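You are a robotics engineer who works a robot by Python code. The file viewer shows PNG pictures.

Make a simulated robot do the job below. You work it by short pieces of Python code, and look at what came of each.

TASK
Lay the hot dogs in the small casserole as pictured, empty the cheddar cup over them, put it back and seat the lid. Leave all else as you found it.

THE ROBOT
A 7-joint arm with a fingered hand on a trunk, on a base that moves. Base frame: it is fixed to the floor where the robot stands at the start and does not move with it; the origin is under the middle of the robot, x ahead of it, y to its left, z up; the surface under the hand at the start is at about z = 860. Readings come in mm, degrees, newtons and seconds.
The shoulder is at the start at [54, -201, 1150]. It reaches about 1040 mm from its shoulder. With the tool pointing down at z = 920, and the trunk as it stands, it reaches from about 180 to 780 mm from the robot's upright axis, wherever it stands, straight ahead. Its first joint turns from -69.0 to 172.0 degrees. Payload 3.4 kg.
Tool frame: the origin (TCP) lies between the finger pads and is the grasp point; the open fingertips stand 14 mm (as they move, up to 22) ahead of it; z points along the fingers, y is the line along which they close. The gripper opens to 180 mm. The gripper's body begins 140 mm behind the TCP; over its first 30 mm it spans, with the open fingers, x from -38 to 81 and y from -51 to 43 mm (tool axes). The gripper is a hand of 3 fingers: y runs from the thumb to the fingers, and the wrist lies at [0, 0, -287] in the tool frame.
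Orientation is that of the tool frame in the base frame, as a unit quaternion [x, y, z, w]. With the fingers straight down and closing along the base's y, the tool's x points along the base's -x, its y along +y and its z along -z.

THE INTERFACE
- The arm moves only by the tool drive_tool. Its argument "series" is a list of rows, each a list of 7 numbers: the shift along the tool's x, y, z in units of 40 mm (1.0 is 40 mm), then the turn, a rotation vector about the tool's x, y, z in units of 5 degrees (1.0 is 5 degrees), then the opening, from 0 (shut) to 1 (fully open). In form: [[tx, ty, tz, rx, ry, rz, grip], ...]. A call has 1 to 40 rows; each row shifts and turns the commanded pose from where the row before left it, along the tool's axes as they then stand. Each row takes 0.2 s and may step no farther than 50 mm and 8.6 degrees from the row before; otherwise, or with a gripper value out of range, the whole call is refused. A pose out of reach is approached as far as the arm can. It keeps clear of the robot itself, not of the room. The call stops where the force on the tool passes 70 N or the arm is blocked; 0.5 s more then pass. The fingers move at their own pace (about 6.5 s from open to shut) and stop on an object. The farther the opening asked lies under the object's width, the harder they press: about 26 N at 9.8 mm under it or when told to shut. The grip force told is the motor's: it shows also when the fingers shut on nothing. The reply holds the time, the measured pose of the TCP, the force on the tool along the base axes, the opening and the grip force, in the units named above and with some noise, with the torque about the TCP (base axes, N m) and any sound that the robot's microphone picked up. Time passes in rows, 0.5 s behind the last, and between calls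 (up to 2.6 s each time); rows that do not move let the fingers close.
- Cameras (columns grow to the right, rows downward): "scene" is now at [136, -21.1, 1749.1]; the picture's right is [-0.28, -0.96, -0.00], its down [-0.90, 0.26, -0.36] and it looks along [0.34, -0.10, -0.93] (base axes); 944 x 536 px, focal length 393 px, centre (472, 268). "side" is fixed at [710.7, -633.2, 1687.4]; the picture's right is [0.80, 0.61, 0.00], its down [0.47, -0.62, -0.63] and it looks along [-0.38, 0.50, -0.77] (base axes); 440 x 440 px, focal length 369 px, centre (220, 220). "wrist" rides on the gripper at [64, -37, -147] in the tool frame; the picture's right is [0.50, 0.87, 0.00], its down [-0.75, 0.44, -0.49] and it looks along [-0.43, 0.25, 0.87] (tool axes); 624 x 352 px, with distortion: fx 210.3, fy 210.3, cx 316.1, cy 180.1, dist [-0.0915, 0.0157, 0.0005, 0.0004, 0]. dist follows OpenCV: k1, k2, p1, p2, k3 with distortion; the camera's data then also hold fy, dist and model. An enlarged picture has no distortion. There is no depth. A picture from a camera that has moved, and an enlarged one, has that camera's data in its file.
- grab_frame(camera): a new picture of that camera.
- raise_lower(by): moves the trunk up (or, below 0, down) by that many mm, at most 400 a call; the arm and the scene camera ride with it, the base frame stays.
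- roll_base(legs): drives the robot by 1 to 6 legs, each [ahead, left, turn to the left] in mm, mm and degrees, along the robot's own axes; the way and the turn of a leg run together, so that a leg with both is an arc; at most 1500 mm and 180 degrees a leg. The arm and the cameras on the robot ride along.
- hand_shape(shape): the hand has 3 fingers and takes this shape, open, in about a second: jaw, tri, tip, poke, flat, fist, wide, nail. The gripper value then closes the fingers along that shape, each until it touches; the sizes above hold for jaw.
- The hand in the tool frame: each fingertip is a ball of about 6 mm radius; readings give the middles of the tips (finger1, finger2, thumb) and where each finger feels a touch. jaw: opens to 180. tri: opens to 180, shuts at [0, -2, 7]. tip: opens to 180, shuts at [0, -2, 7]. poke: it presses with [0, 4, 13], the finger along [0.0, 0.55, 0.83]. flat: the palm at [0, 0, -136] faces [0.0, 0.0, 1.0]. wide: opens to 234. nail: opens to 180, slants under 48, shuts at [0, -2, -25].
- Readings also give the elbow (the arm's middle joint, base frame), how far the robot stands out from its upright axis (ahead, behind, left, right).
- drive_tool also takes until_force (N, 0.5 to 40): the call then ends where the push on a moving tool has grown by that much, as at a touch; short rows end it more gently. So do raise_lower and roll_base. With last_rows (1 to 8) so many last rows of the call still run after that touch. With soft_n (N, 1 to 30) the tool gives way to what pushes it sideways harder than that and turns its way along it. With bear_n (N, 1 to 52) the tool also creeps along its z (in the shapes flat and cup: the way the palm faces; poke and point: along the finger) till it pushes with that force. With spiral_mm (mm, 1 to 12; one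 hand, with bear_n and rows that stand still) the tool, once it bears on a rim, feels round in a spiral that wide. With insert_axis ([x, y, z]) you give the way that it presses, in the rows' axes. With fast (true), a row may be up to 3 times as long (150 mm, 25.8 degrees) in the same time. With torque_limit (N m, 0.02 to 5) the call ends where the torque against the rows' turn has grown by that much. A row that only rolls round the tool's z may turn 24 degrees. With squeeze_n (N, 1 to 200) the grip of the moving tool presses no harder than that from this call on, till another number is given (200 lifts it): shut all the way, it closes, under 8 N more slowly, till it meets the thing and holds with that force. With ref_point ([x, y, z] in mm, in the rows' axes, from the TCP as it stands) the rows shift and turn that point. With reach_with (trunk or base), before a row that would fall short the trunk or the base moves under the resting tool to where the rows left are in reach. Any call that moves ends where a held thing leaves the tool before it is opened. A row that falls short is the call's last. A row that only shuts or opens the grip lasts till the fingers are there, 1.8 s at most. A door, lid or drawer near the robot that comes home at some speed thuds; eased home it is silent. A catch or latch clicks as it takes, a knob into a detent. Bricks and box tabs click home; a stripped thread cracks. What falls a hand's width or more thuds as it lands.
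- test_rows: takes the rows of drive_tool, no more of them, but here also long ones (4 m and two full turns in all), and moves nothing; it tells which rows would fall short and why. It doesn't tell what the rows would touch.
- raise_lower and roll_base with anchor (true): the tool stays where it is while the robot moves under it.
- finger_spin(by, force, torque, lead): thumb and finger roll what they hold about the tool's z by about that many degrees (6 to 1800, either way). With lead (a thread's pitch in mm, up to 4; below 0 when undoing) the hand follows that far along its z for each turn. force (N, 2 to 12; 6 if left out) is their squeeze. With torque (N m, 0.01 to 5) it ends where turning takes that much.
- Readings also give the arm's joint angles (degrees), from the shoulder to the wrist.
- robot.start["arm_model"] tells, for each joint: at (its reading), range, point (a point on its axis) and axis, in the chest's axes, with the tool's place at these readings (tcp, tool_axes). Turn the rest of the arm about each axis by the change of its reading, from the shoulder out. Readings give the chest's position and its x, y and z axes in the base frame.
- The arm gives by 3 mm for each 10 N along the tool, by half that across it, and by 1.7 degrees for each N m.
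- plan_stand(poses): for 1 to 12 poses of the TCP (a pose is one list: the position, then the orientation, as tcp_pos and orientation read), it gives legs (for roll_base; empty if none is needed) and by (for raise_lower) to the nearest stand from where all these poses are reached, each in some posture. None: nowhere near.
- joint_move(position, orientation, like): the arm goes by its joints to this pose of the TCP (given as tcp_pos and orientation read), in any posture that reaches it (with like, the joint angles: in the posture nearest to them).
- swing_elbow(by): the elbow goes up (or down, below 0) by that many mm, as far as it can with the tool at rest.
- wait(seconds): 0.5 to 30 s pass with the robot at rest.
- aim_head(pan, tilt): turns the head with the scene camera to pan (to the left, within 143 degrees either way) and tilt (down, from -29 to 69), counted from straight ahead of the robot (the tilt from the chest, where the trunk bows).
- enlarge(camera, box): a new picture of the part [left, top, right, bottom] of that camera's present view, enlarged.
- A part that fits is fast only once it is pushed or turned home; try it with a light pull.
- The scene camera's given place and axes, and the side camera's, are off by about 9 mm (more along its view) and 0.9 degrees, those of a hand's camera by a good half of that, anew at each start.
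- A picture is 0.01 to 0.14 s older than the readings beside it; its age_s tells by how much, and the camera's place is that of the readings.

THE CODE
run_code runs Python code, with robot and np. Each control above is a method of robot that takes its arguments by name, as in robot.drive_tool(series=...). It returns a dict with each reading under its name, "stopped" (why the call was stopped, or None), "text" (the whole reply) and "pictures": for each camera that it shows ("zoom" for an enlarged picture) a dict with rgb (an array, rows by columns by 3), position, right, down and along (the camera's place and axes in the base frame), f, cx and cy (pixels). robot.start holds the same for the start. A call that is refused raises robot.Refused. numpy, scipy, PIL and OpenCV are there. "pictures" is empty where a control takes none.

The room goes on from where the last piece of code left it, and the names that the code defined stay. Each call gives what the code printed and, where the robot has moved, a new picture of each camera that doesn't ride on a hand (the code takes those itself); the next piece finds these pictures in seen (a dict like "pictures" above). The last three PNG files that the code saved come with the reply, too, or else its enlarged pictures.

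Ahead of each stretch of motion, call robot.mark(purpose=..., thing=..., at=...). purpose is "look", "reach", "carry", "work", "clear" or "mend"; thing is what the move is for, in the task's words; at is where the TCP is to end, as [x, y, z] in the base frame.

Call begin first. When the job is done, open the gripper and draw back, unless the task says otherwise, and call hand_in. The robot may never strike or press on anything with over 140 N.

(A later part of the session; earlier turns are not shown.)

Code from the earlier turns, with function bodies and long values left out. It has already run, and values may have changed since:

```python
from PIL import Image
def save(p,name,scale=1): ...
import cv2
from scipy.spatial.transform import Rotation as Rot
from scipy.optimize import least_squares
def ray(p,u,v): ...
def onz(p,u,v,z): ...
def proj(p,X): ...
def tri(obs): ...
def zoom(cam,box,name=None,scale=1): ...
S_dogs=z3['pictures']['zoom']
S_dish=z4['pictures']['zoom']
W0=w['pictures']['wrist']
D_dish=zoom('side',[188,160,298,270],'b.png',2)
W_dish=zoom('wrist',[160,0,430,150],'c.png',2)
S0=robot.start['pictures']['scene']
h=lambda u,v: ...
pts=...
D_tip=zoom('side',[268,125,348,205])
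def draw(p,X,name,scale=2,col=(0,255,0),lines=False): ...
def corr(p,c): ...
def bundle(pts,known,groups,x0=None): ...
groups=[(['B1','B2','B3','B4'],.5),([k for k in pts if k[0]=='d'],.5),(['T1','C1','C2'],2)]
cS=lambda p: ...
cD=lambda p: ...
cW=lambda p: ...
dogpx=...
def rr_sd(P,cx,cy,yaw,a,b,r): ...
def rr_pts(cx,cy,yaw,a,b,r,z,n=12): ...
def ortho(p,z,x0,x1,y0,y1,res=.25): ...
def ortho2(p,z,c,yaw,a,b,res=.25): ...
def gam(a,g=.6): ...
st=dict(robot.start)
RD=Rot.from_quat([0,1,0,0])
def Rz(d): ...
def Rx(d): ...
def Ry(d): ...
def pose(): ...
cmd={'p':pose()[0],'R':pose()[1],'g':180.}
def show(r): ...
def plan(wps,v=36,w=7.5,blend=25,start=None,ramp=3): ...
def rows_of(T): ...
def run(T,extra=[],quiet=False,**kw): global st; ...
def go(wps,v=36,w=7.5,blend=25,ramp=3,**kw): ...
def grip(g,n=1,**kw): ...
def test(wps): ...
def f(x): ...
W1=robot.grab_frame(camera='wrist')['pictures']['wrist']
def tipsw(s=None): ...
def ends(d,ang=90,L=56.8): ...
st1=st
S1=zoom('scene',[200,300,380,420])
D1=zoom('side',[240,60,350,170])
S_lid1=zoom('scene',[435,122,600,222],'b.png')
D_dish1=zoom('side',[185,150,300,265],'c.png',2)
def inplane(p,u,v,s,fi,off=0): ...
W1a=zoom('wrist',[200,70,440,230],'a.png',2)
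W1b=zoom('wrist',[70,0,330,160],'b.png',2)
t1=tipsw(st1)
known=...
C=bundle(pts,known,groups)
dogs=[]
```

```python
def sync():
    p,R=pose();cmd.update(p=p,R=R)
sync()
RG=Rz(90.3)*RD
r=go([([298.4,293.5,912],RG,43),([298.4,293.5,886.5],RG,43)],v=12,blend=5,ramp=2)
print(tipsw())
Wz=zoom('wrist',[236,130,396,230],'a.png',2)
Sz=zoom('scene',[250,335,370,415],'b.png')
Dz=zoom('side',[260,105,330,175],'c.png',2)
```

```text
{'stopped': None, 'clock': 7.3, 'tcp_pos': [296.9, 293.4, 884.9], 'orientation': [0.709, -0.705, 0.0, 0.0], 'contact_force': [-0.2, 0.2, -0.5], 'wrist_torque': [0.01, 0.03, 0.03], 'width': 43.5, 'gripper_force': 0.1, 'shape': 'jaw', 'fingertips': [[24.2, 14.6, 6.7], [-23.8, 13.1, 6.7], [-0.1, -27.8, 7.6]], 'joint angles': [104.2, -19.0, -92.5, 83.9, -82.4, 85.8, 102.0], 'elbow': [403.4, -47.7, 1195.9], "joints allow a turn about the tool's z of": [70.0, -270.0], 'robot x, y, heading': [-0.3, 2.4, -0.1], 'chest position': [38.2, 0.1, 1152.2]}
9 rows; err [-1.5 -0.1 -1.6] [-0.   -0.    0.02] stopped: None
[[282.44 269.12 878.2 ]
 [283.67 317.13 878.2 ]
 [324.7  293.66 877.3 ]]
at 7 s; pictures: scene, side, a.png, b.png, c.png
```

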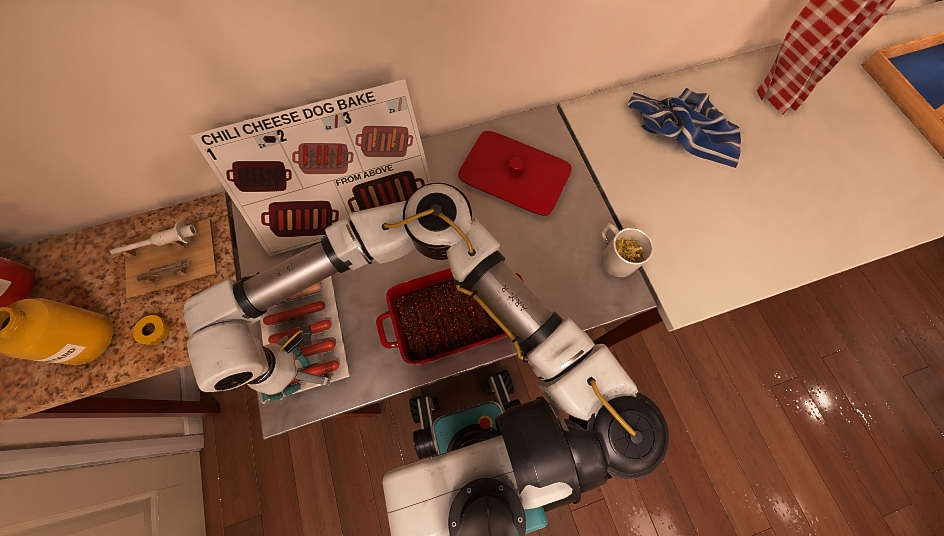

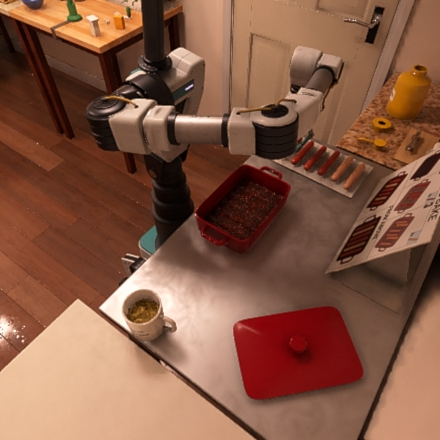

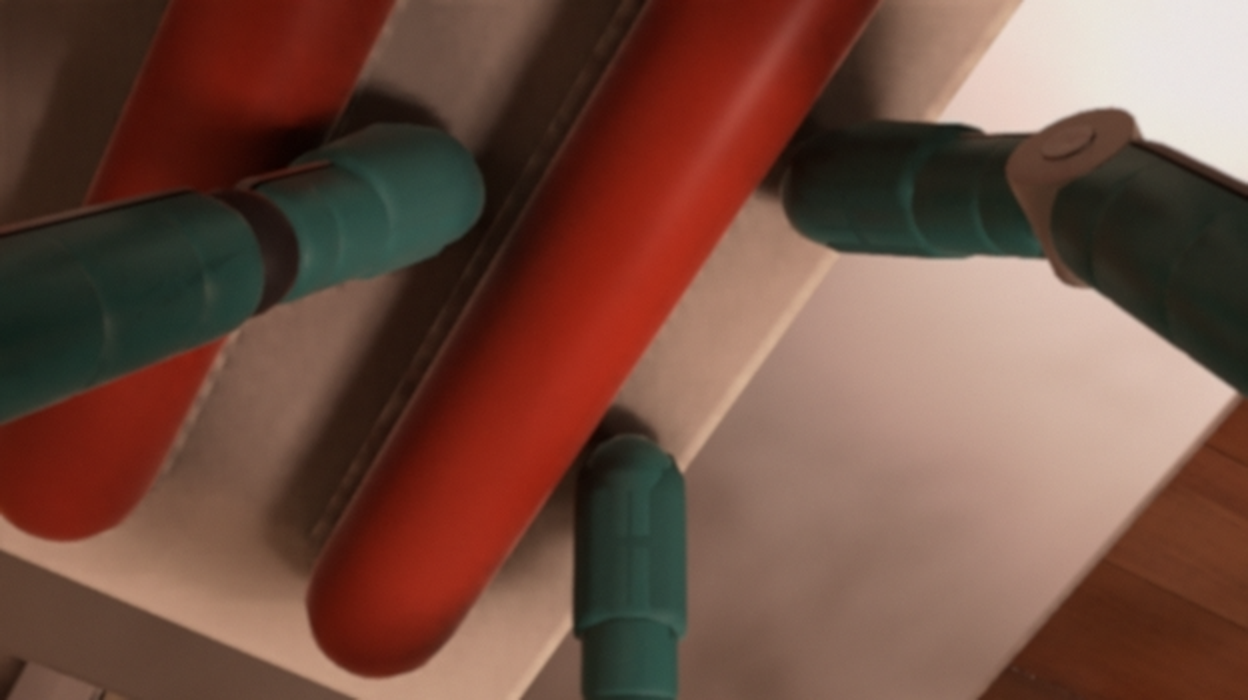

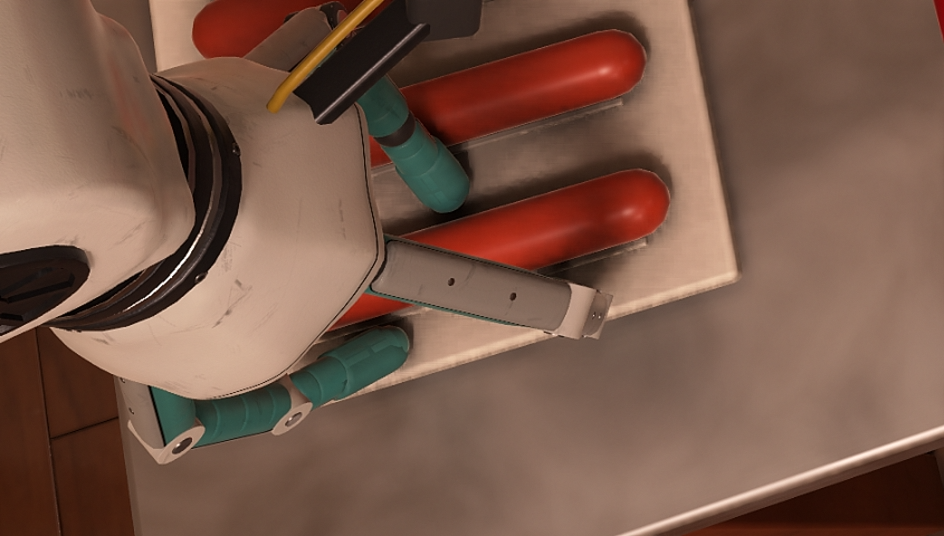

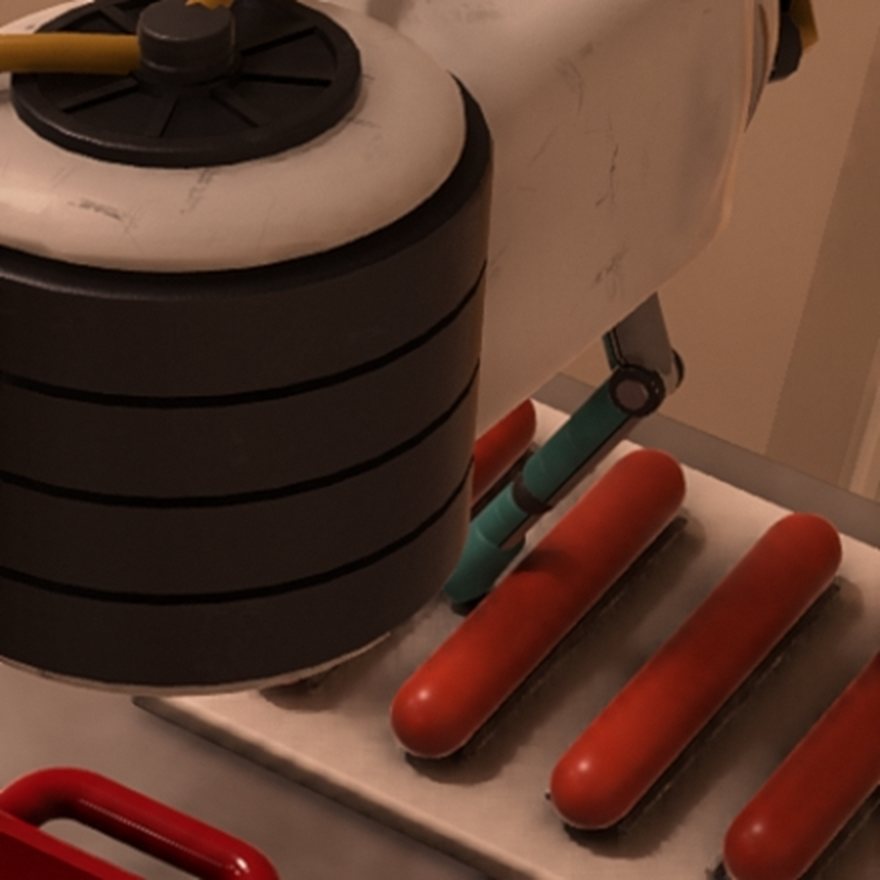

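```python
print('thumb43',inplane(cD(Dz),635/2,391/2,st,2,9),inplane(cD(Dz),530/2,497/2,st,2),inplane(cD(Dz),466/2,584/2,st,2))
print('f2 43',inplane(cS(Sz),182,446,st,1,9),inplane(cS(Sz),293,419,st,1,8),inplane(cS(Sz),391,345,st,1))
r=grip(20,n=1,squeeze_n=8)
print(r['text'])
Wz=zoom('wrist',[216,90,416,240],'a.png',2)
```

```text
thumb43 [ 69.11 -77.25] [ 44.54 -26.44] [32.1   8.74]
f2 43 [ 60.19 -81.47] [ 49.48 -31.22] [25.62  4.52]
{'stopped': None, 'clock': 8.5, 'tcp_pos': [297.2, 293.4, 885.0], 'orientation': [0.709, -0.705, -0.001, 0.0], 'contact_force': [0.3, -0.1, -0.4], 'mean force': [0.35, 0.06, 0.22], 'wrist_torque': [0.01, 0.0, 0.0], 'width': 26.1, 'gripper_force': 8.0, 'shape': 'jaw', 'fingertips': [[9.6, 9.4, 4.7], [-10.1, 10.3, 4.5], [-0.5, -18.9, 6.9]], 'touch': [[10.0, 5.1, 4.8], [-10.4, 5.3, 5.1], [0.4, -16.2, 7.8]], 'joint angles': [104.2, -19.0, -92.5, 83.9, -82.4, 85.8, 102.0], 'elbow': [406.5, -46.1, 1196.3], "joints allow a turn about the tool's z of": [70.0, -270.0], 'robot x, y, heading': [-0.3, 2.4, -0.1], 'chest position': [38.1, 0.1, 1152.2]}
1 rows; err [-1.2 -0.1 -1.5] [0.08 0.08 0.02] stopped: None
clock: 8.5
tcp_pos: [297.2, 293.4, 885.0]
orientation: [0.709, -0.705, -0.001, 0.0]
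contact_force: [0.3, -0.1, -0.4]
mean force: [0.35, 0.06, 0.22]
wrist_torque: [0.01, 0.0, 0.0]
width: 26.1
gripper_force: 8.0
shape: jaw
fingertips: [[9.6, 9.4, 4.7], [-10.1, 10.3, 4.5], [-0.5, -18.9, 6.9]]
touch: [[10.0, 5.1, 4.8], [-10.4, 5.3, 5.1], [0.4, -16.2, 7.8]]
joint angles: [104.2, -19.0, -92.5, 83.9, -82.4, 85.8, 102.0]
elbow: [406.5, -46.1, 1196.3]
joints allow a turn about the tool's z of: [70.0, -270.0]
trunk travel left (down, up): [-258.0, 284.0]
robot x, y, heading: [-0.3, 2.4, -0.1]
stands out: [479.0, 256.0, 355.0, 276.0]
chest position: [38.1, 0.1, 1152.2]
chest axes: [[0.9931, 0.0, -0.1174], [0.0, 1.0, 0.0], [0.1174, 0.0, 0.9931]]
head pan, tilt: [-16.3, 68.8]
at 9 s; pictures: scene, side, a.png
```

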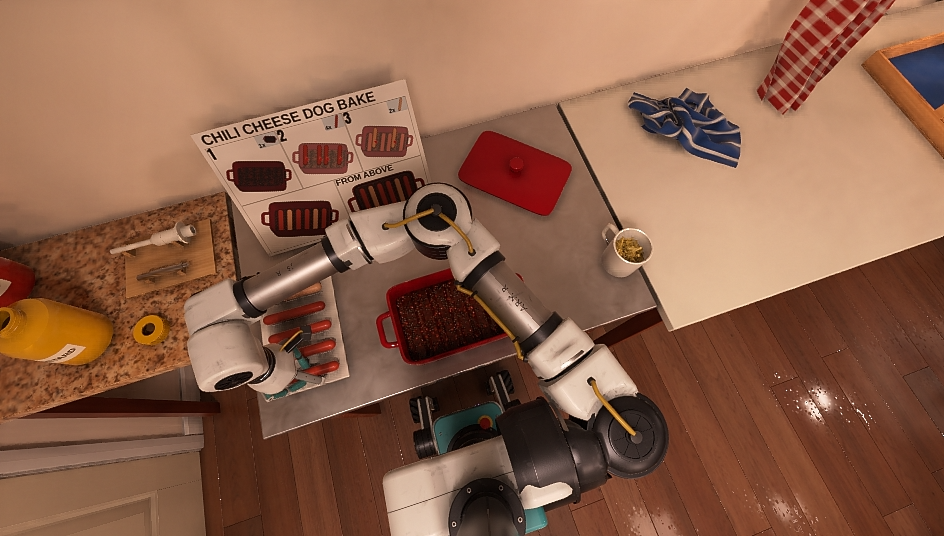

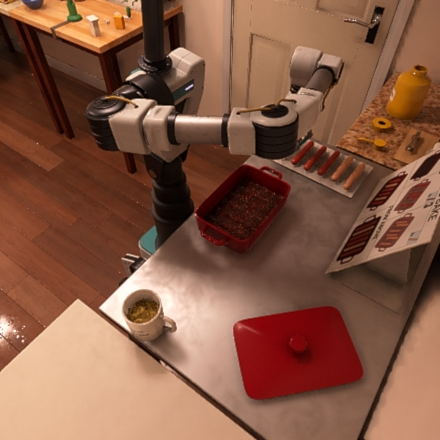

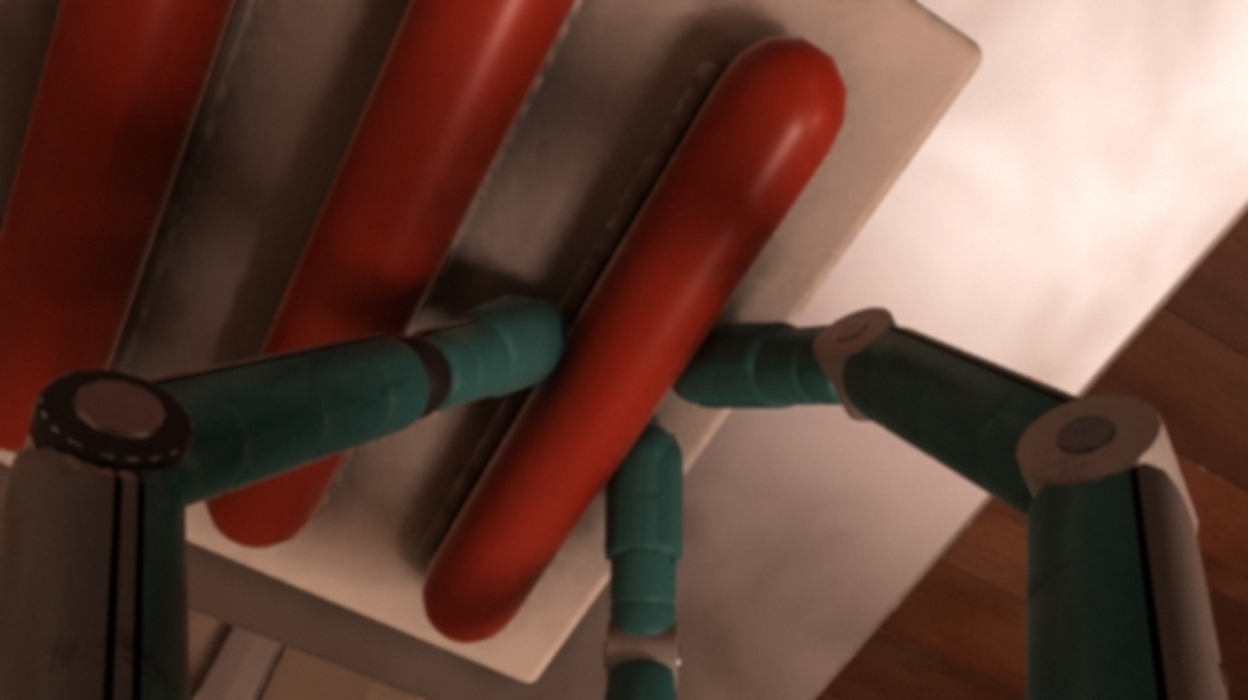

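```python
rimobs=[('S',S_dish,u,v) for u,v in [(230,171),(420,109),(600,55),(668,76),(711,186),(752,298),(197,230),(228,355),(259,462),(203,187),(642,52),(283,490)]]
rimobs+=[('W',W_dish,u/2,v/2) for u,v in [(66,60),(65,120),(140,252),(450,428),(780,601),(835,612),(900,572),(1010,390),(1150,165),(1175,70)]]
rimobs+=[('D',D_dish,u/2,v/2) for u,v in [(690,131),(790,178),(822,210),(250,570),(380,640),(440,657)]]
rimobs+=[('D',D_dish1,u/2,v/2) for u,v in [(100,441),(250,288),(400,139),(445,111),(500,116),(650,187),(77,485)]]
def fitrim():
    ob=[(corr(p,C[c]),u,v) for c,p,u,v in rimobs]
    s=least_squares(lambda x: rr_sd(np.array([onz(p,u,v,x[6]) for p,u,v in ob]),*x[:6]),[344,-36,0.04,85,128,25,931]);print(s.x,np.degrees(s.x[2]),s.fun);return s.x
dish=fitrim()
for z in range(877,890,3):
    a=ortho(cS(S_dish),z,335,365,-90,30,.5)[...,0].astype(np.float32);b=ortho(cW(W_dish),z,327,373,-98,38,.5)[...,0].astype(np.float32);c=ortho(cD(D_dish1),z,327,373,-98,38,.5)[...,0].astype(np.float32)
    o=[]
    for m in (b,c):
        r=cv2.matchTemplate(m,a,cv2.TM_CCOEFF_NORMED);o+=[r.max().round(2),(np.array(np.unravel_index(r.argmax(),r.shape))-16)*.5]
    print(z,o)
def dog_in_hand(p,a,b,L=113.5):
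    P,R=pose();E=[]
    for u,v in(a,b):
        o,d=ray(cW(p),u/2,v/2);E.append((R.inv().apply(o-P),R.inv().apply(d)))
    for z in (0,3,6,9):
        X=[o+d*(z-o[2])/d[2] for o,d in E];print(z,(X[0]+X[1])/2,X[0]-X[1])
dog_in_hand(Wz,(793,93),(472,595))
def capsule_fit(p,x0,name=None,L=113.5,rad=11.5):
    # edge-based fit of a capsule in the tool frame
    q=cW(p);P,R=pose();img=cv2.GaussianBlur(p['rgb'].astype(np.float32),(0,0),.8)
    m=(img[...,0]-img[...,2])/(img.sum(2)+10)
    o=R.inv().apply(q['position']-P)
    H,Wd=m.shape;U,V=np.meshgrid(np.arange(Wd)+.5,np.arange(H)+.5)
    D=((U-q['cx'])/q['f'])[...,None]*q['right']+((V-q['cy'])/q['f'])[...,None]*q['down']+q['along'];D=D@R.as_matrix();D/=np.linalg.norm(D,axis=2,keepdims=True)
    def sd(x,D):
        u=np.array([1,x[3],x[4]]);u/=np.linalg.norm(u);w0=x[:3]-o
        b=D@u;t=np.clip((b*(D@w0)-u@w0)/(1-b*b),-L/2,L/2);e=w0+t[...,None]*u
        return np.linalg.norm(e-D*(e*D).sum(-1,keepdims=True),axis=-1)-x[5]
    x=np.r_[x0,0,0,rad];s0=sd(x,D);thr=(np.median(m[s0<-5])+np.median(m[(s0>5)&(s0<9)]))/2
    n,lab=cv2.connectedComponents(((m>thr)&(s0<9)).astype(np.uint8));k=np.bincount(lab[s0<-5]).argmax()
    c=max(cv2.findContours((lab==k).astype(np.uint8),cv2.RETR_EXTERNAL,cv2.CHAIN_APPROX_NONE)[0],key=len)[:,0]
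    s=least_squares(lambda x:sd(x,D[c[:,1],c[:,0]]),x,loss='cauchy',f_scale=.3)
    print('dog in tool',s.x[:3],'yaw,pitch',np.degrees(s.x[3:5]),'r',s.x[5].round(2),'med',np.median(abs(s.fun)).round(2))
    if name:
        im=p['rgb'].copy();im[abs(sd(s.x,D))<.15]=(0,255,0);Image.fromarray(im).resize((Wd*2,H*2)).save(name)
    return s.x
hx=capsule_fit(Wz,[0,-5.5,5],'a.png')
```

```text
[343.03 -37.24   0.04  86.6  128.56  26.91 931.8 ] 2.3025270683364933 [-1.24  0.19 -0.89  0.44  0.77  0.11 -0.86  0.25 -0.75  0.91  0.87 -0.15
 -0.61 -1.41 -0.78  1.37  0.15 -0.16  0.56 -0.12  0.15 -0.88  0.01 -0.24
  0.48  0.79 -0.09 -0.19  0.02  0.61 -0.01  0.77  0.76 -0.2  -0.64]
877 [np.float32(0.77), array([0.5, 0. ]), np.float32(0.38), array([ 5.5, -6.5])]
880 [np.float32(0.78), array([-0.5, -0.5]), np.float32(0.37), array([ 3.5, -4. ])]
883 [np.float32(0.77), array([-1., -1.]), np.float32(0.37), array([ 1. , -1.5])]
886 [np.float32(0.75), array([-2., -1.]), np.float32(0.37), array([-1. ,  0.5])]
889 [np.float32(0.73), array([-3. , -1.5]), np.float32(0.37), array([-3. ,  2.5])]
0 [ 2.35 -7.17  0.  ] [115.07  -0.4    0.  ]
3 [ 1.   -6.48  3.  ] [117.32  -0.41   0.  ]
6 [-0.34 -5.79  6.  ] [119.57  -0.42   0.  ]
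9 [-1.68 -5.09  9.  ] [121.82  -0.42   0.  ]
dog in tool [ 2.06 -9.66 -9.55] yaw,pitch [-2.3  -8.18] r 8.87 med 0.28
at 9 s; pictures: a.png
```

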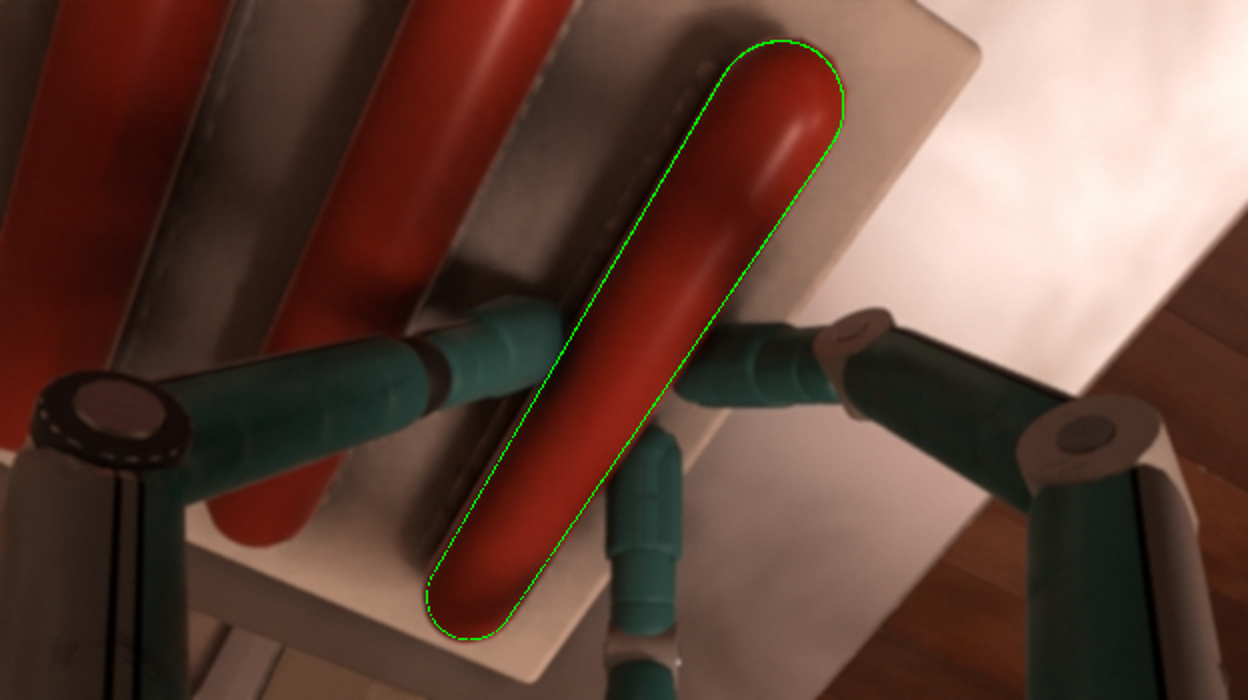

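```python
DY=np.degrees(dish[2])
def dpt(x,y,z): return np.r_[dish[:2],0]+Rz(DY).apply([x,y,z])
def tcp_for(X,R,off): return np.array(X)-R.apply(off)
off=np.array([0.5,-5.7,5])
R1=Rz(DY)*Rx(16)*RD
robot.mark(purpose='carry',thing='first red hot dog',at=[float(v) for v in tcp_for(dpt(0,90,899),R1,off)])
p=cmd['p']
r=go([(p+[0,0,40],RG,20),(p+[5,-30,95],Rz(80)*RD,20),(tcp_for(dpt(0,100,980),R1,off),Rz(8)*R1,20),(tcp_for(dpt(0,87,950),R1,off),R1,20)],v=30,blend=25)
W2=zoom('wrist',[130,0,500,330]);st2=st
ridges=np.array([dpt(x,y,886) for y in np.arange(-3,4)*36.6 for x in (-70,-35,0,35,70)])
def drawg(p,X,name,scale=2):
    q=dict(p);q['rgb']=gam(p['rgb'],.7);draw(q,X,name,scale)
drawg(cW(W2),np.r_[rr_pts(*dish),ridges],'a.png',2)
S2=zoom('scene',[340,245,540,375],'b.png')
D2=zoom('side',[185,130,300,245],'c.png',2)
```

```text
{'stopped': None, 'clock': 13.0, 'tcp_pos': [340.5, 54.7, 958.0], 'orientation': [-0.023, 0.99, 0.136, -0.004], 'contact_force': [0.0, -0.5, 0.0], 'wrist_torque': [0.0, 0.01, -0.02], 'width': 26.9, 'gripper_force': 8.5, 'shape': 'jaw', 'fingertips': [[9.6, 9.4, 4.7], [-9.7, 9.7, 4.3], [-0.5, -18.9, 6.9]], 'touch': [[9.8, 5.6, 4.8], [-10.1, 5.5, 4.9], [0.0, -16.7, 6.5]], 'joint angles': [129.6, 29.3, -110.8, 124.4, -65.5, 56.7, 172.7], 'elbow': [351.9, -363.9, 1331.5], "joints allow a turn about the tool's z of": [40.0, -350.0], 'robot x, y, heading': [-0.3, 2.4, -0.1], 'chest position': [38.7, -3.7, 1151.3]}
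16 rows; err [0.63 0.9  1.62] [-0.36  0.08  0.37] stopped: None
at 13 s; pictures: scene, side, a.png, b.png, c.png
```

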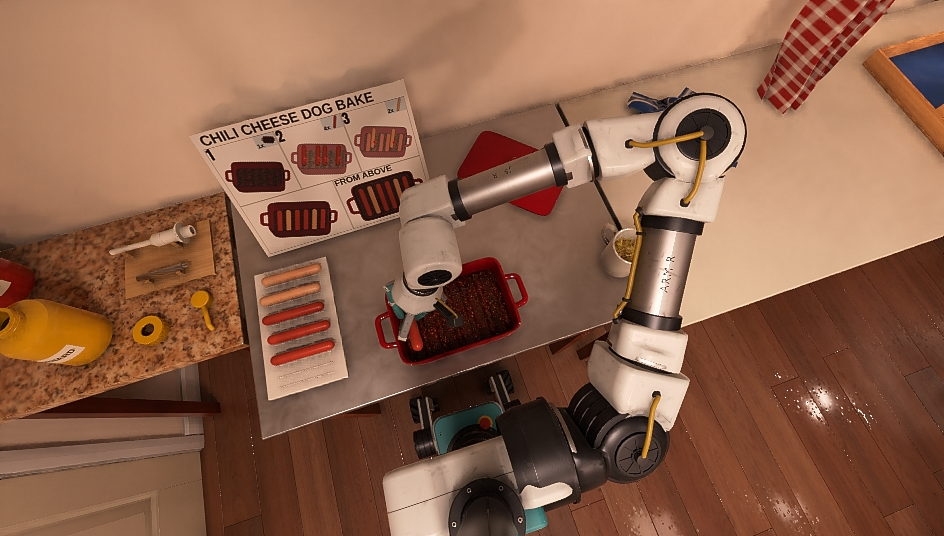

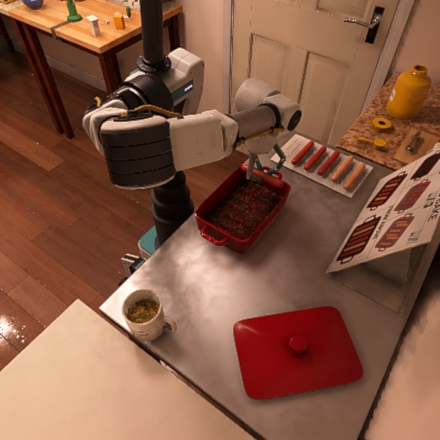

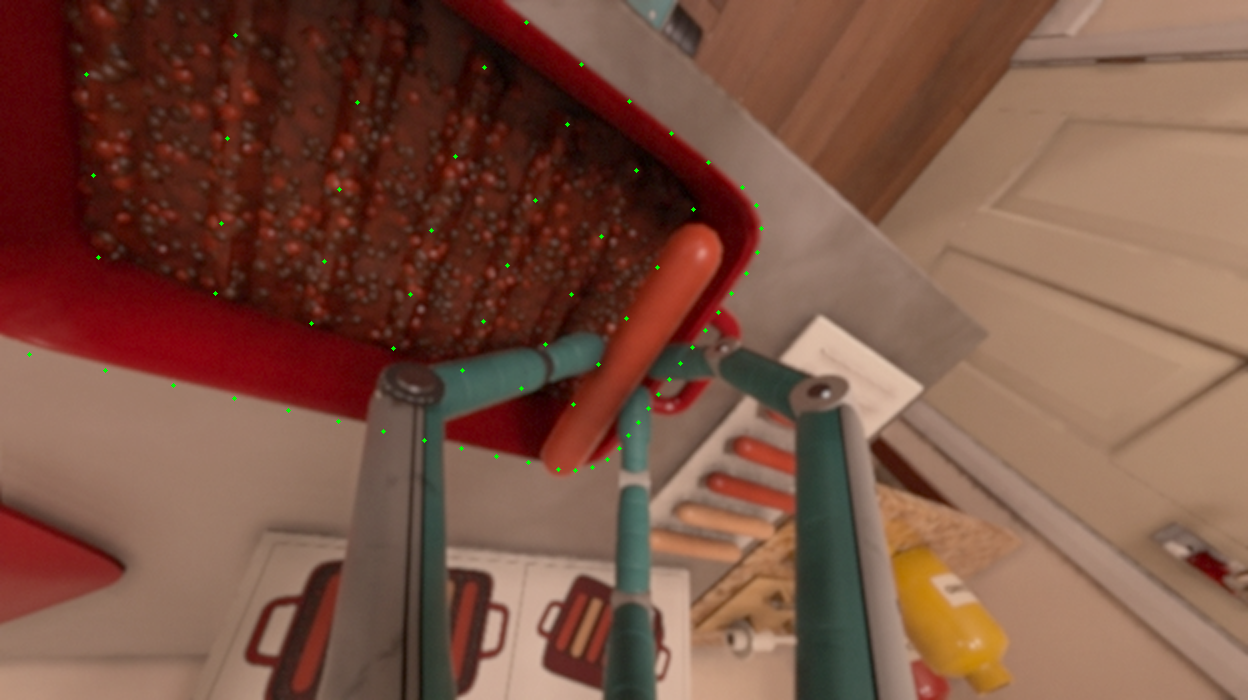

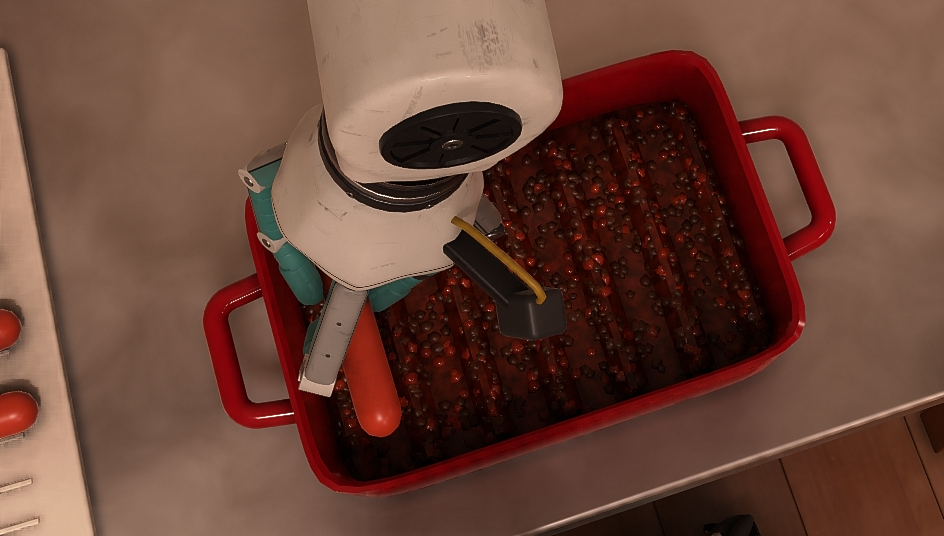

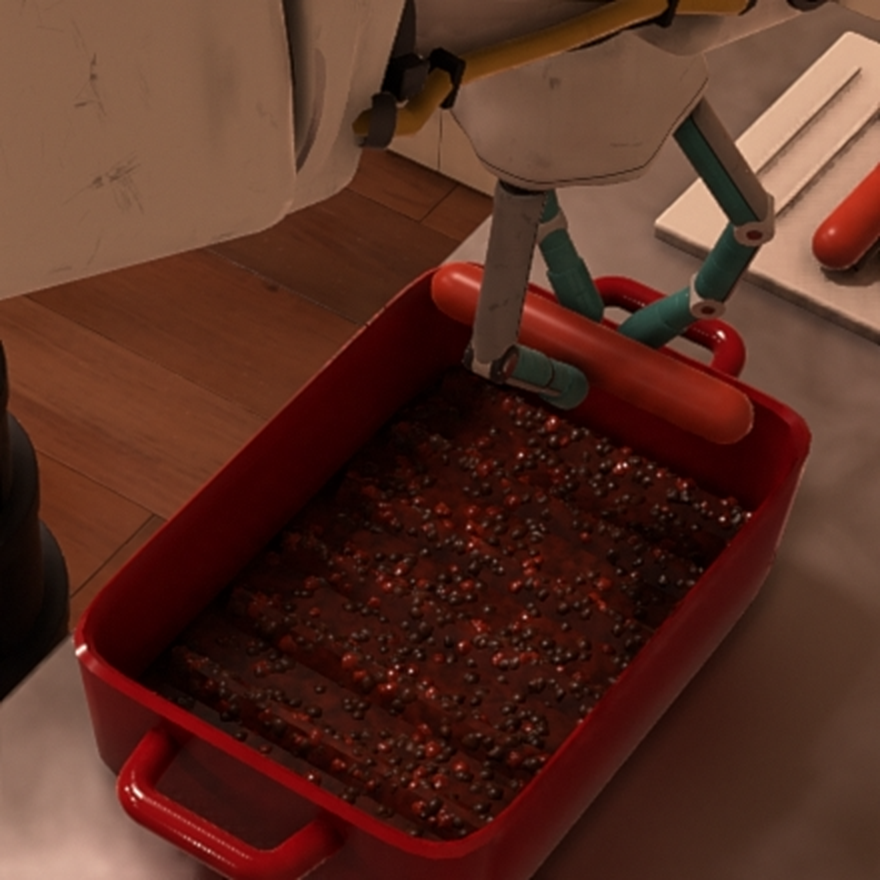

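```python
rimobs+=[('W',W2,u/2,v/2) for u,v in [(0,333),(100,356),(300,406),(360,420),(500,451),(510,2),(600,78),(700,158),(757,215),(752,262),(730,293)]]
dish=fitrim();DY=np.degrees(dish[2])
for z in range(874,890,3):
    a=ortho(cS(S_dish),z,315,375,-90,20,.5)[...,0].astype(np.float32);b=ortho(cW(W2),z,307,383,-98,28,.5)[...,0].astype(np.float32)
    r=cv2.matchTemplate(b,a,cv2.TM_CCOEFF_NORMED);print(z,r.max().round(2),(np.array(np.unravel_index(r.argmax(),r.shape))-16)*.5)
print(tri([(cS(S2),379,414),(cD(D2),457/2,289/2),(cW(W2),697/2,248/2)]),tri([(cD(D2),726/2,417/2),(cW(W2),563/2,454/2)]))
R1=Rz(DY)*Rx(16)*RD
r=go([(tcp_for(dpt(0,88,912),R1,off),R1,20),(tcp_for(dpt(0,88.5,898),R1,off),R1,20)],v=6,blend=5,ramp=1,until_force=2.5)
D2=zoom('side',[205,140,300,235],'c.png',2)
W2b=zoom('wrist',[216,90,416,240],'a.png',2)
```

```text
[342.29 -36.87   0.03  86.41 128.94  26.57 930.18] 1.9970331563508166 [-0.33  1.68  1.14  0.71  1.1   0.64 -1.1  -0.36 -1.69  1.35  2.27 -1.09
  0.14 -0.4   1.03  2.71  0.87  0.21  0.55 -0.45 -0.51 -1.12  0.91  0.82
  0.96 -0.25 -1.4  -0.83 -0.1   0.98  0.9   1.64  1.29  0.62 -1.33 -2.63
 -3.49 -1.36 -1.15 -1.76  1.2  -0.05 -0.7  -0.93 -0.23 -0.45]
874 0.79 [ 0.5 -1. ]
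877 0.82 [ 1. -1.]
880 0.82 [ 1. -1.]
883 0.78 [ 1.5 -1. ]
886 0.72 [ 1.5 -1.5]
889 0.65 [ 2.  -1.5]
(array([282.3 ,  47.81, 954.94]), [1.8, 0.7, 2.4]) (array([397.55,  54.85, 950.62]), [0.8, 0.8])
{'stopped': None, 'clock': 15.5, 'tcp_pos': [340.1, 56.6, 904.5], 'orientation': [-0.018, 0.99, 0.136, -0.005], 'contact_force': [-0.4, 0.0, -0.8], 'wrist_torque': [0.02, 0.01, 0.03], 'width': 26.9, 'gripper_force': 8.1, 'shape': 'jaw', 'fingertips': [[9.6, 9.4, 4.7], [-9.7, 9.7, 4.3], [-0.5, -18.9, 6.9]], 'touch': [[10.2, 4.3, 5.5], [-9.9, 4.5, 5.0], [0.5, -16.0, 6.1]], 'joint angles': [132.5, 24.3, -122.3, 125.8, -67.6, 44.7, 173.1], 'elbow': [356.8, -335.4, 1350.2], "joints allow a turn about the tool's z of": [30.0, -350.0], 'robot x, y, heading': [-0.3, 2.4, -0.1], 'chest position': [38.9, -3.8, 1151.2]}
9 rows; err [0.54 0.91 0.12] [-0.36  0.27  0.13] stopped: None
at 16 s; pictures: scene, side, c.png, a.png
```

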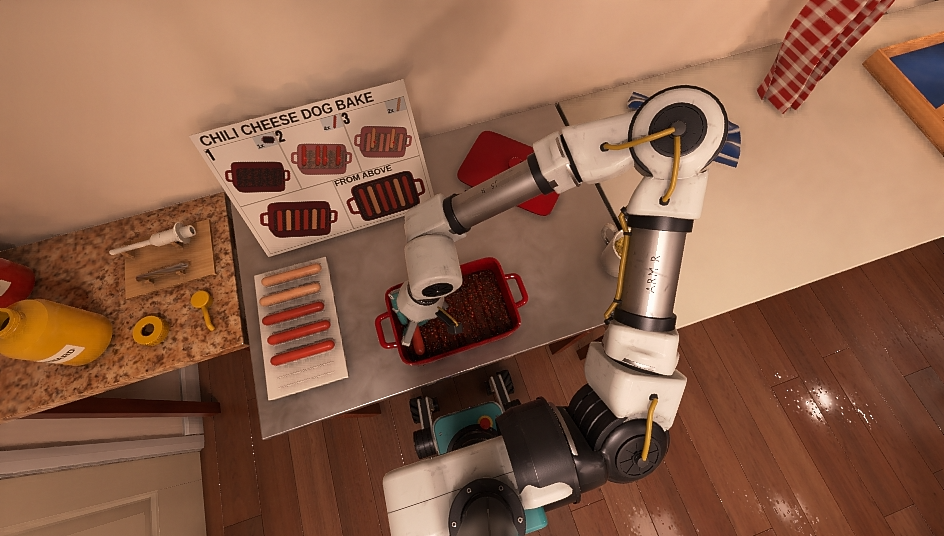

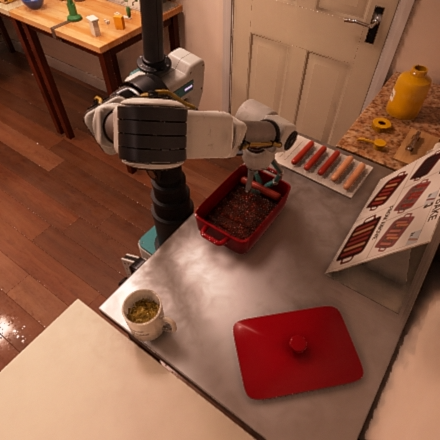

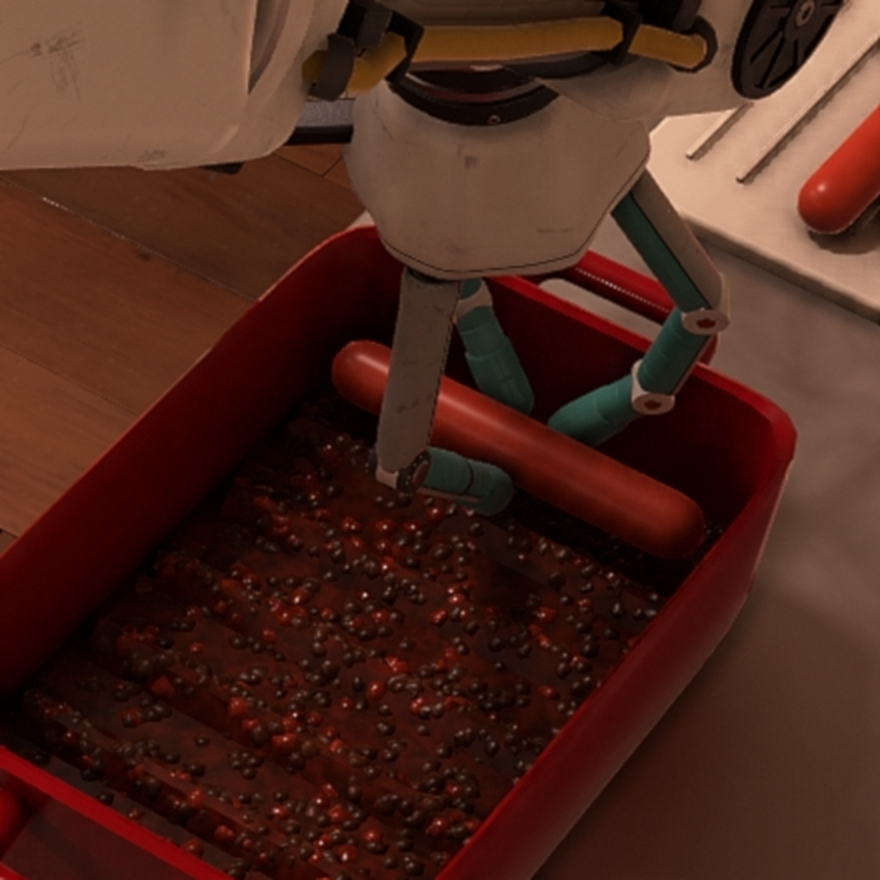

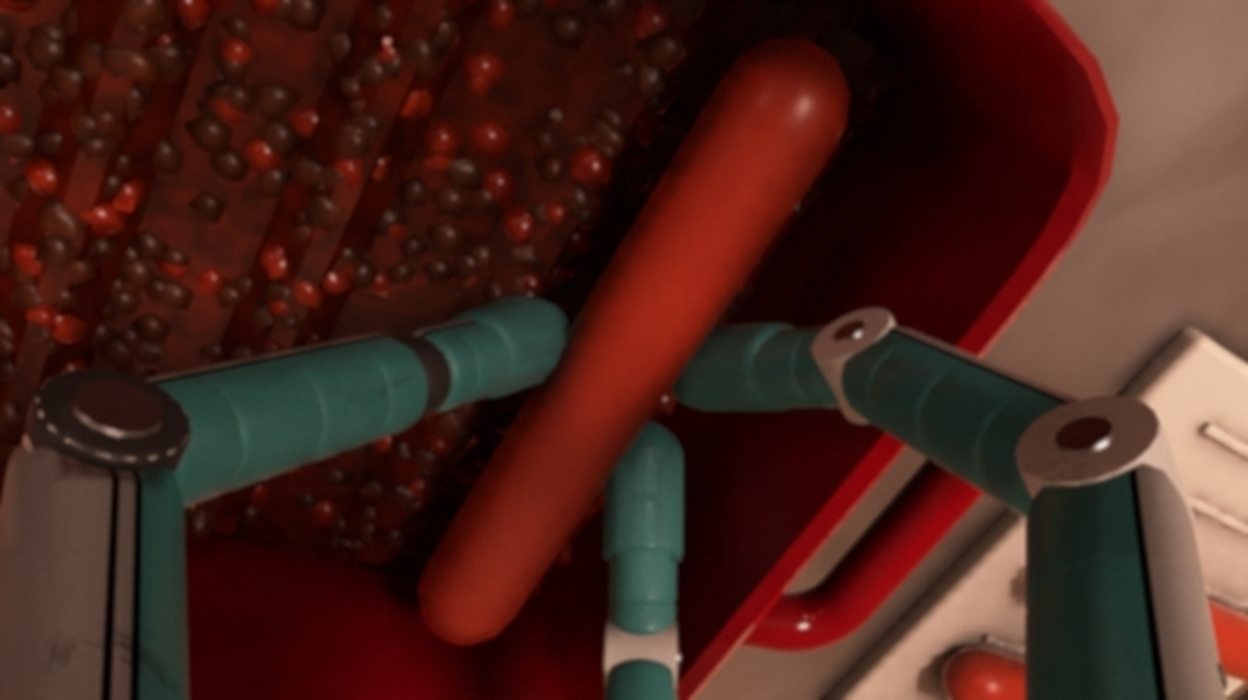

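```python
r=go([(tcp_for(dpt(0,88.5,889),R1,off),R1,20)],v=1.6,blend=0,ramp=1,until_force=1.5)
print(tipsw(),pose()[0]+pose()[1].apply(off))
W2c=zoom('wrist',[216,90,416,240],'a.png',2)
D2=zoom('side',[205,140,300,235],'c.png',2)
```

```text
{'stopped': "stopped in row 5: the force on the tool changed by as much as was asked; the commanded pose now lies on the row's line, as far along as the tool got", 'clock': 17.1, 'tcp_pos': [340.3, 55.6, 900.9], 'orientation': [-0.018, 0.991, 0.136, -0.005], 'contact_force': [-0.2, 0.2, -0.3], 'wrist_torque': [0.01, 0.03, -0.01], 'width': 26.9, 'gripper_force': 7.7, 'shape': 'jaw', 'fingertips': [[9.6, 9.4, 4.7], [-9.7, 9.7, 4.3], [-0.5, -18.9, 6.9]], 'touch': [[10.2, 5.1, 4.9], [-10.3, 4.8, 5.1], [0.3, -16.4, 6.0]], 'joint angles': [132.9, 23.7, -123.5, 125.9, -67.6, 43.5, 172.9], 'elbow': [357.9, -329.3, 1352.7], "joints allow a turn about the tool's z of": [30.0, -350.0], 'robot x, y, heading': [-0.3, 2.4, -0.1], 'chest position': [38.6, -3.7, 1151.1], 'stopped in row 5': "the force on the tool changed by as much as was asked; the commanded pose now lies on the row's line, as far along as the tool got"}
6 rows; err [ 0.74 -0.09  5.52] [-0.38  0.27  0.12] stopped: stopped in row 5: the force on the tool changed by as much as was asked; the commanded pose now lies on the row's line, as far along as the tool got
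[[330.31  65.56 898.96]
 [349.6   66.45 899.32]
 [341.35  39.29 889.16]] [339.92  51.44 894.55]
at 17 s; pictures: scene, side, a.png, c.png
```

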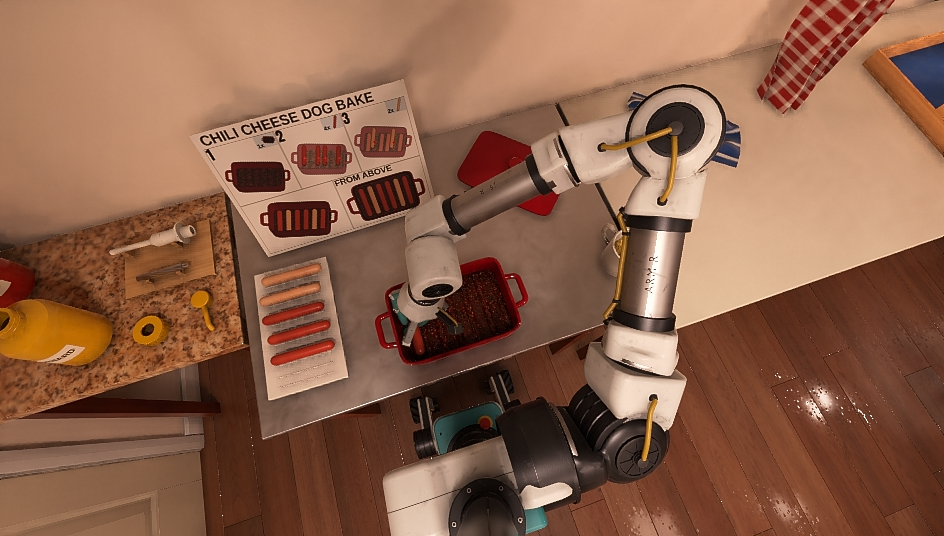

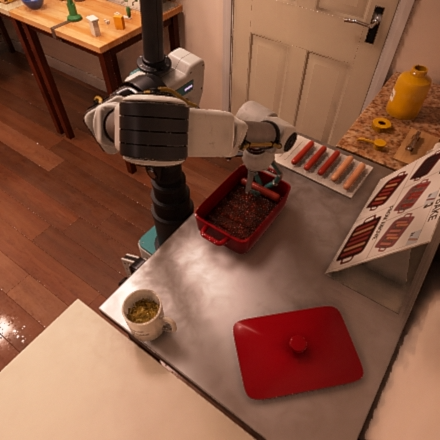

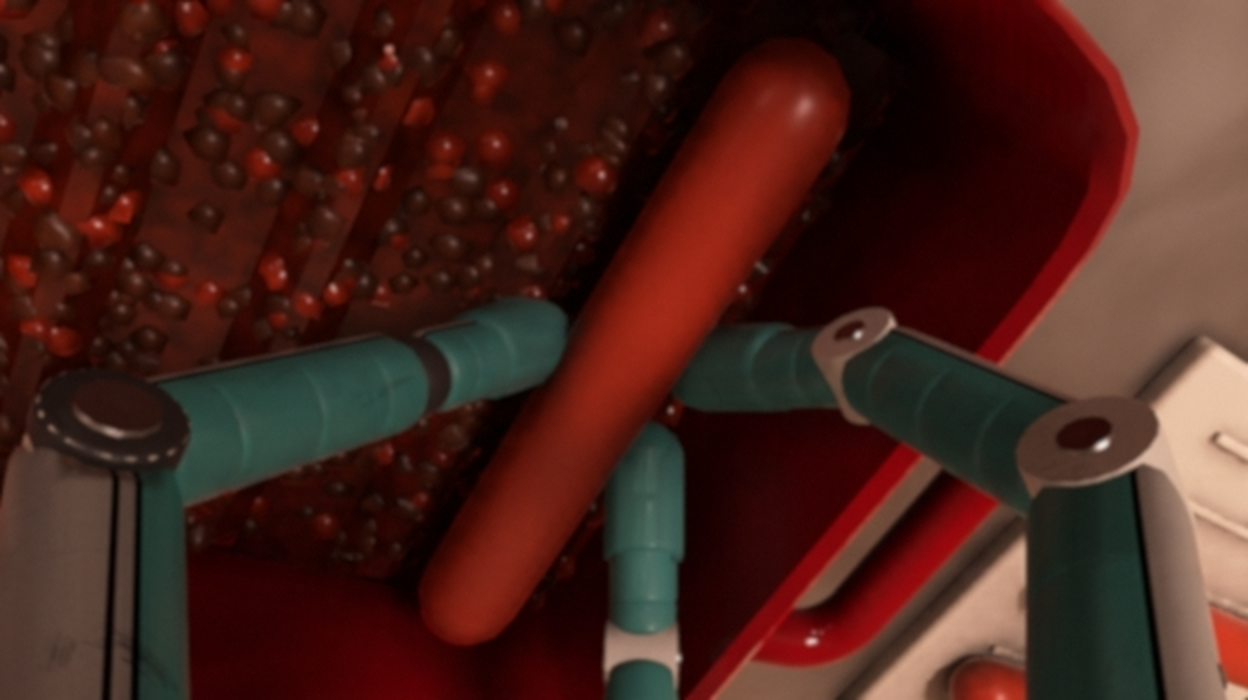

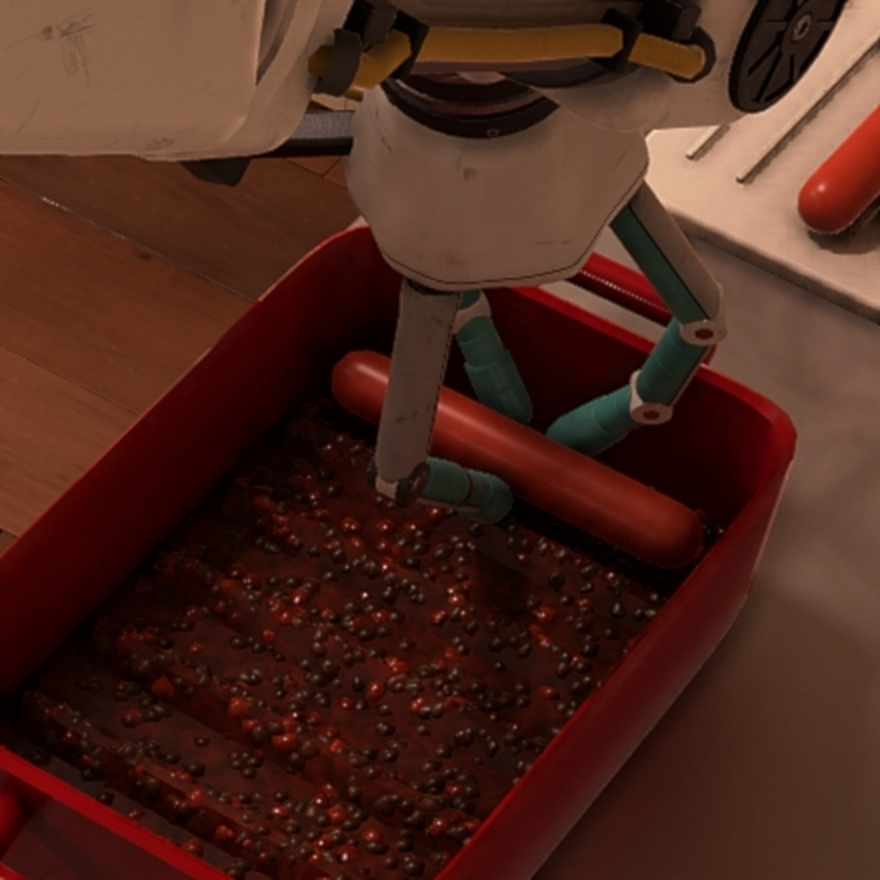

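```python
def L(v): return [float(x) for x in v]
def release(g=39,up=2):
    p,R=cmd['p'],cmd['R']
    return run([(p,R,cmd['g']),(p+[0,0,up/3],R,g),(p+[0,0,2*up/3],R,g),(p+[0,0,up],R,g)],extra=[g],quiet=True)
def grasp_pt(i,z=886): return np.array([dogs[i][0]-6.8,dogs[i][1],z])
robot.mark(purpose='clear',thing='first red hot dog',at=L(cmd['p']+[0,0,2]))
r=release();show(r)
Wz=zoom('wrist',[216,90,416,240],'a.png',2)
if 'touch' not in r or all(t is None for t in r['touch']):
    g=grasp_pt(1);p=cmd['p'];R=cmd['R']
    robot.mark(purpose='reach',thing='second red hot dog',at=L(g))
    r=go([(p+[0,-3,45],R,39),(p+[0,15,80],Rz(8)*R,43),(g+[0,-20,85],Rz(85)*RD,43),(g+[0,0,45],RG,43),(g+[0,0,25],RG,43)],v=30,blend=25)
    S3=zoom('scene',[340,245,540,375],'b.png')
    Wz=zoom('wrist',[216,90,416,240]);draw(cW(Wz),np.r_[np.concatenate([ends(d,90.4) for d in dogs]),tipsw()],'c.png',2)
```

```text
4 rows; err [ 1.  -0.7  0. ] [ 0.02 -0.11 -0.01] stopped: None
{'stopped': None, 'clock': 19.2, 'tcp_pos': [341.3, 54.9, 902.9], 'orientation': [-0.018, 0.99, 0.136, -0.004], 'contact_force': [-0.9, -0.3, 1.8], 'wrist_torque': [0.01, -0.03, 0.04], 'width': 37.9, 'gripper_force': 0.0, 'shape': 'jaw', 'fingertips': [[21.7, 12.9, 7.0], [-23.1, 12.5, 7.4], [-0.2, -26.0, 7.0]], 'touch': [None, [-22.9, 7.5, 10.9], [-0.6, -25.6, 13.8]], 'joint angles': [133.1, 24.0, -123.3, 125.9, -67.3, 43.8, 172.7], 'elbow': [355.9, -331.6, 1351.6], "joints allow a turn about the tool's z of": [30.0, -350.0], 'robot x, y, heading': [-0.3, 2.4, -0.1], 'chest position': [38.6, -3.7, 1151.2]}
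at 19 s; pictures: scene, side, a.png
```

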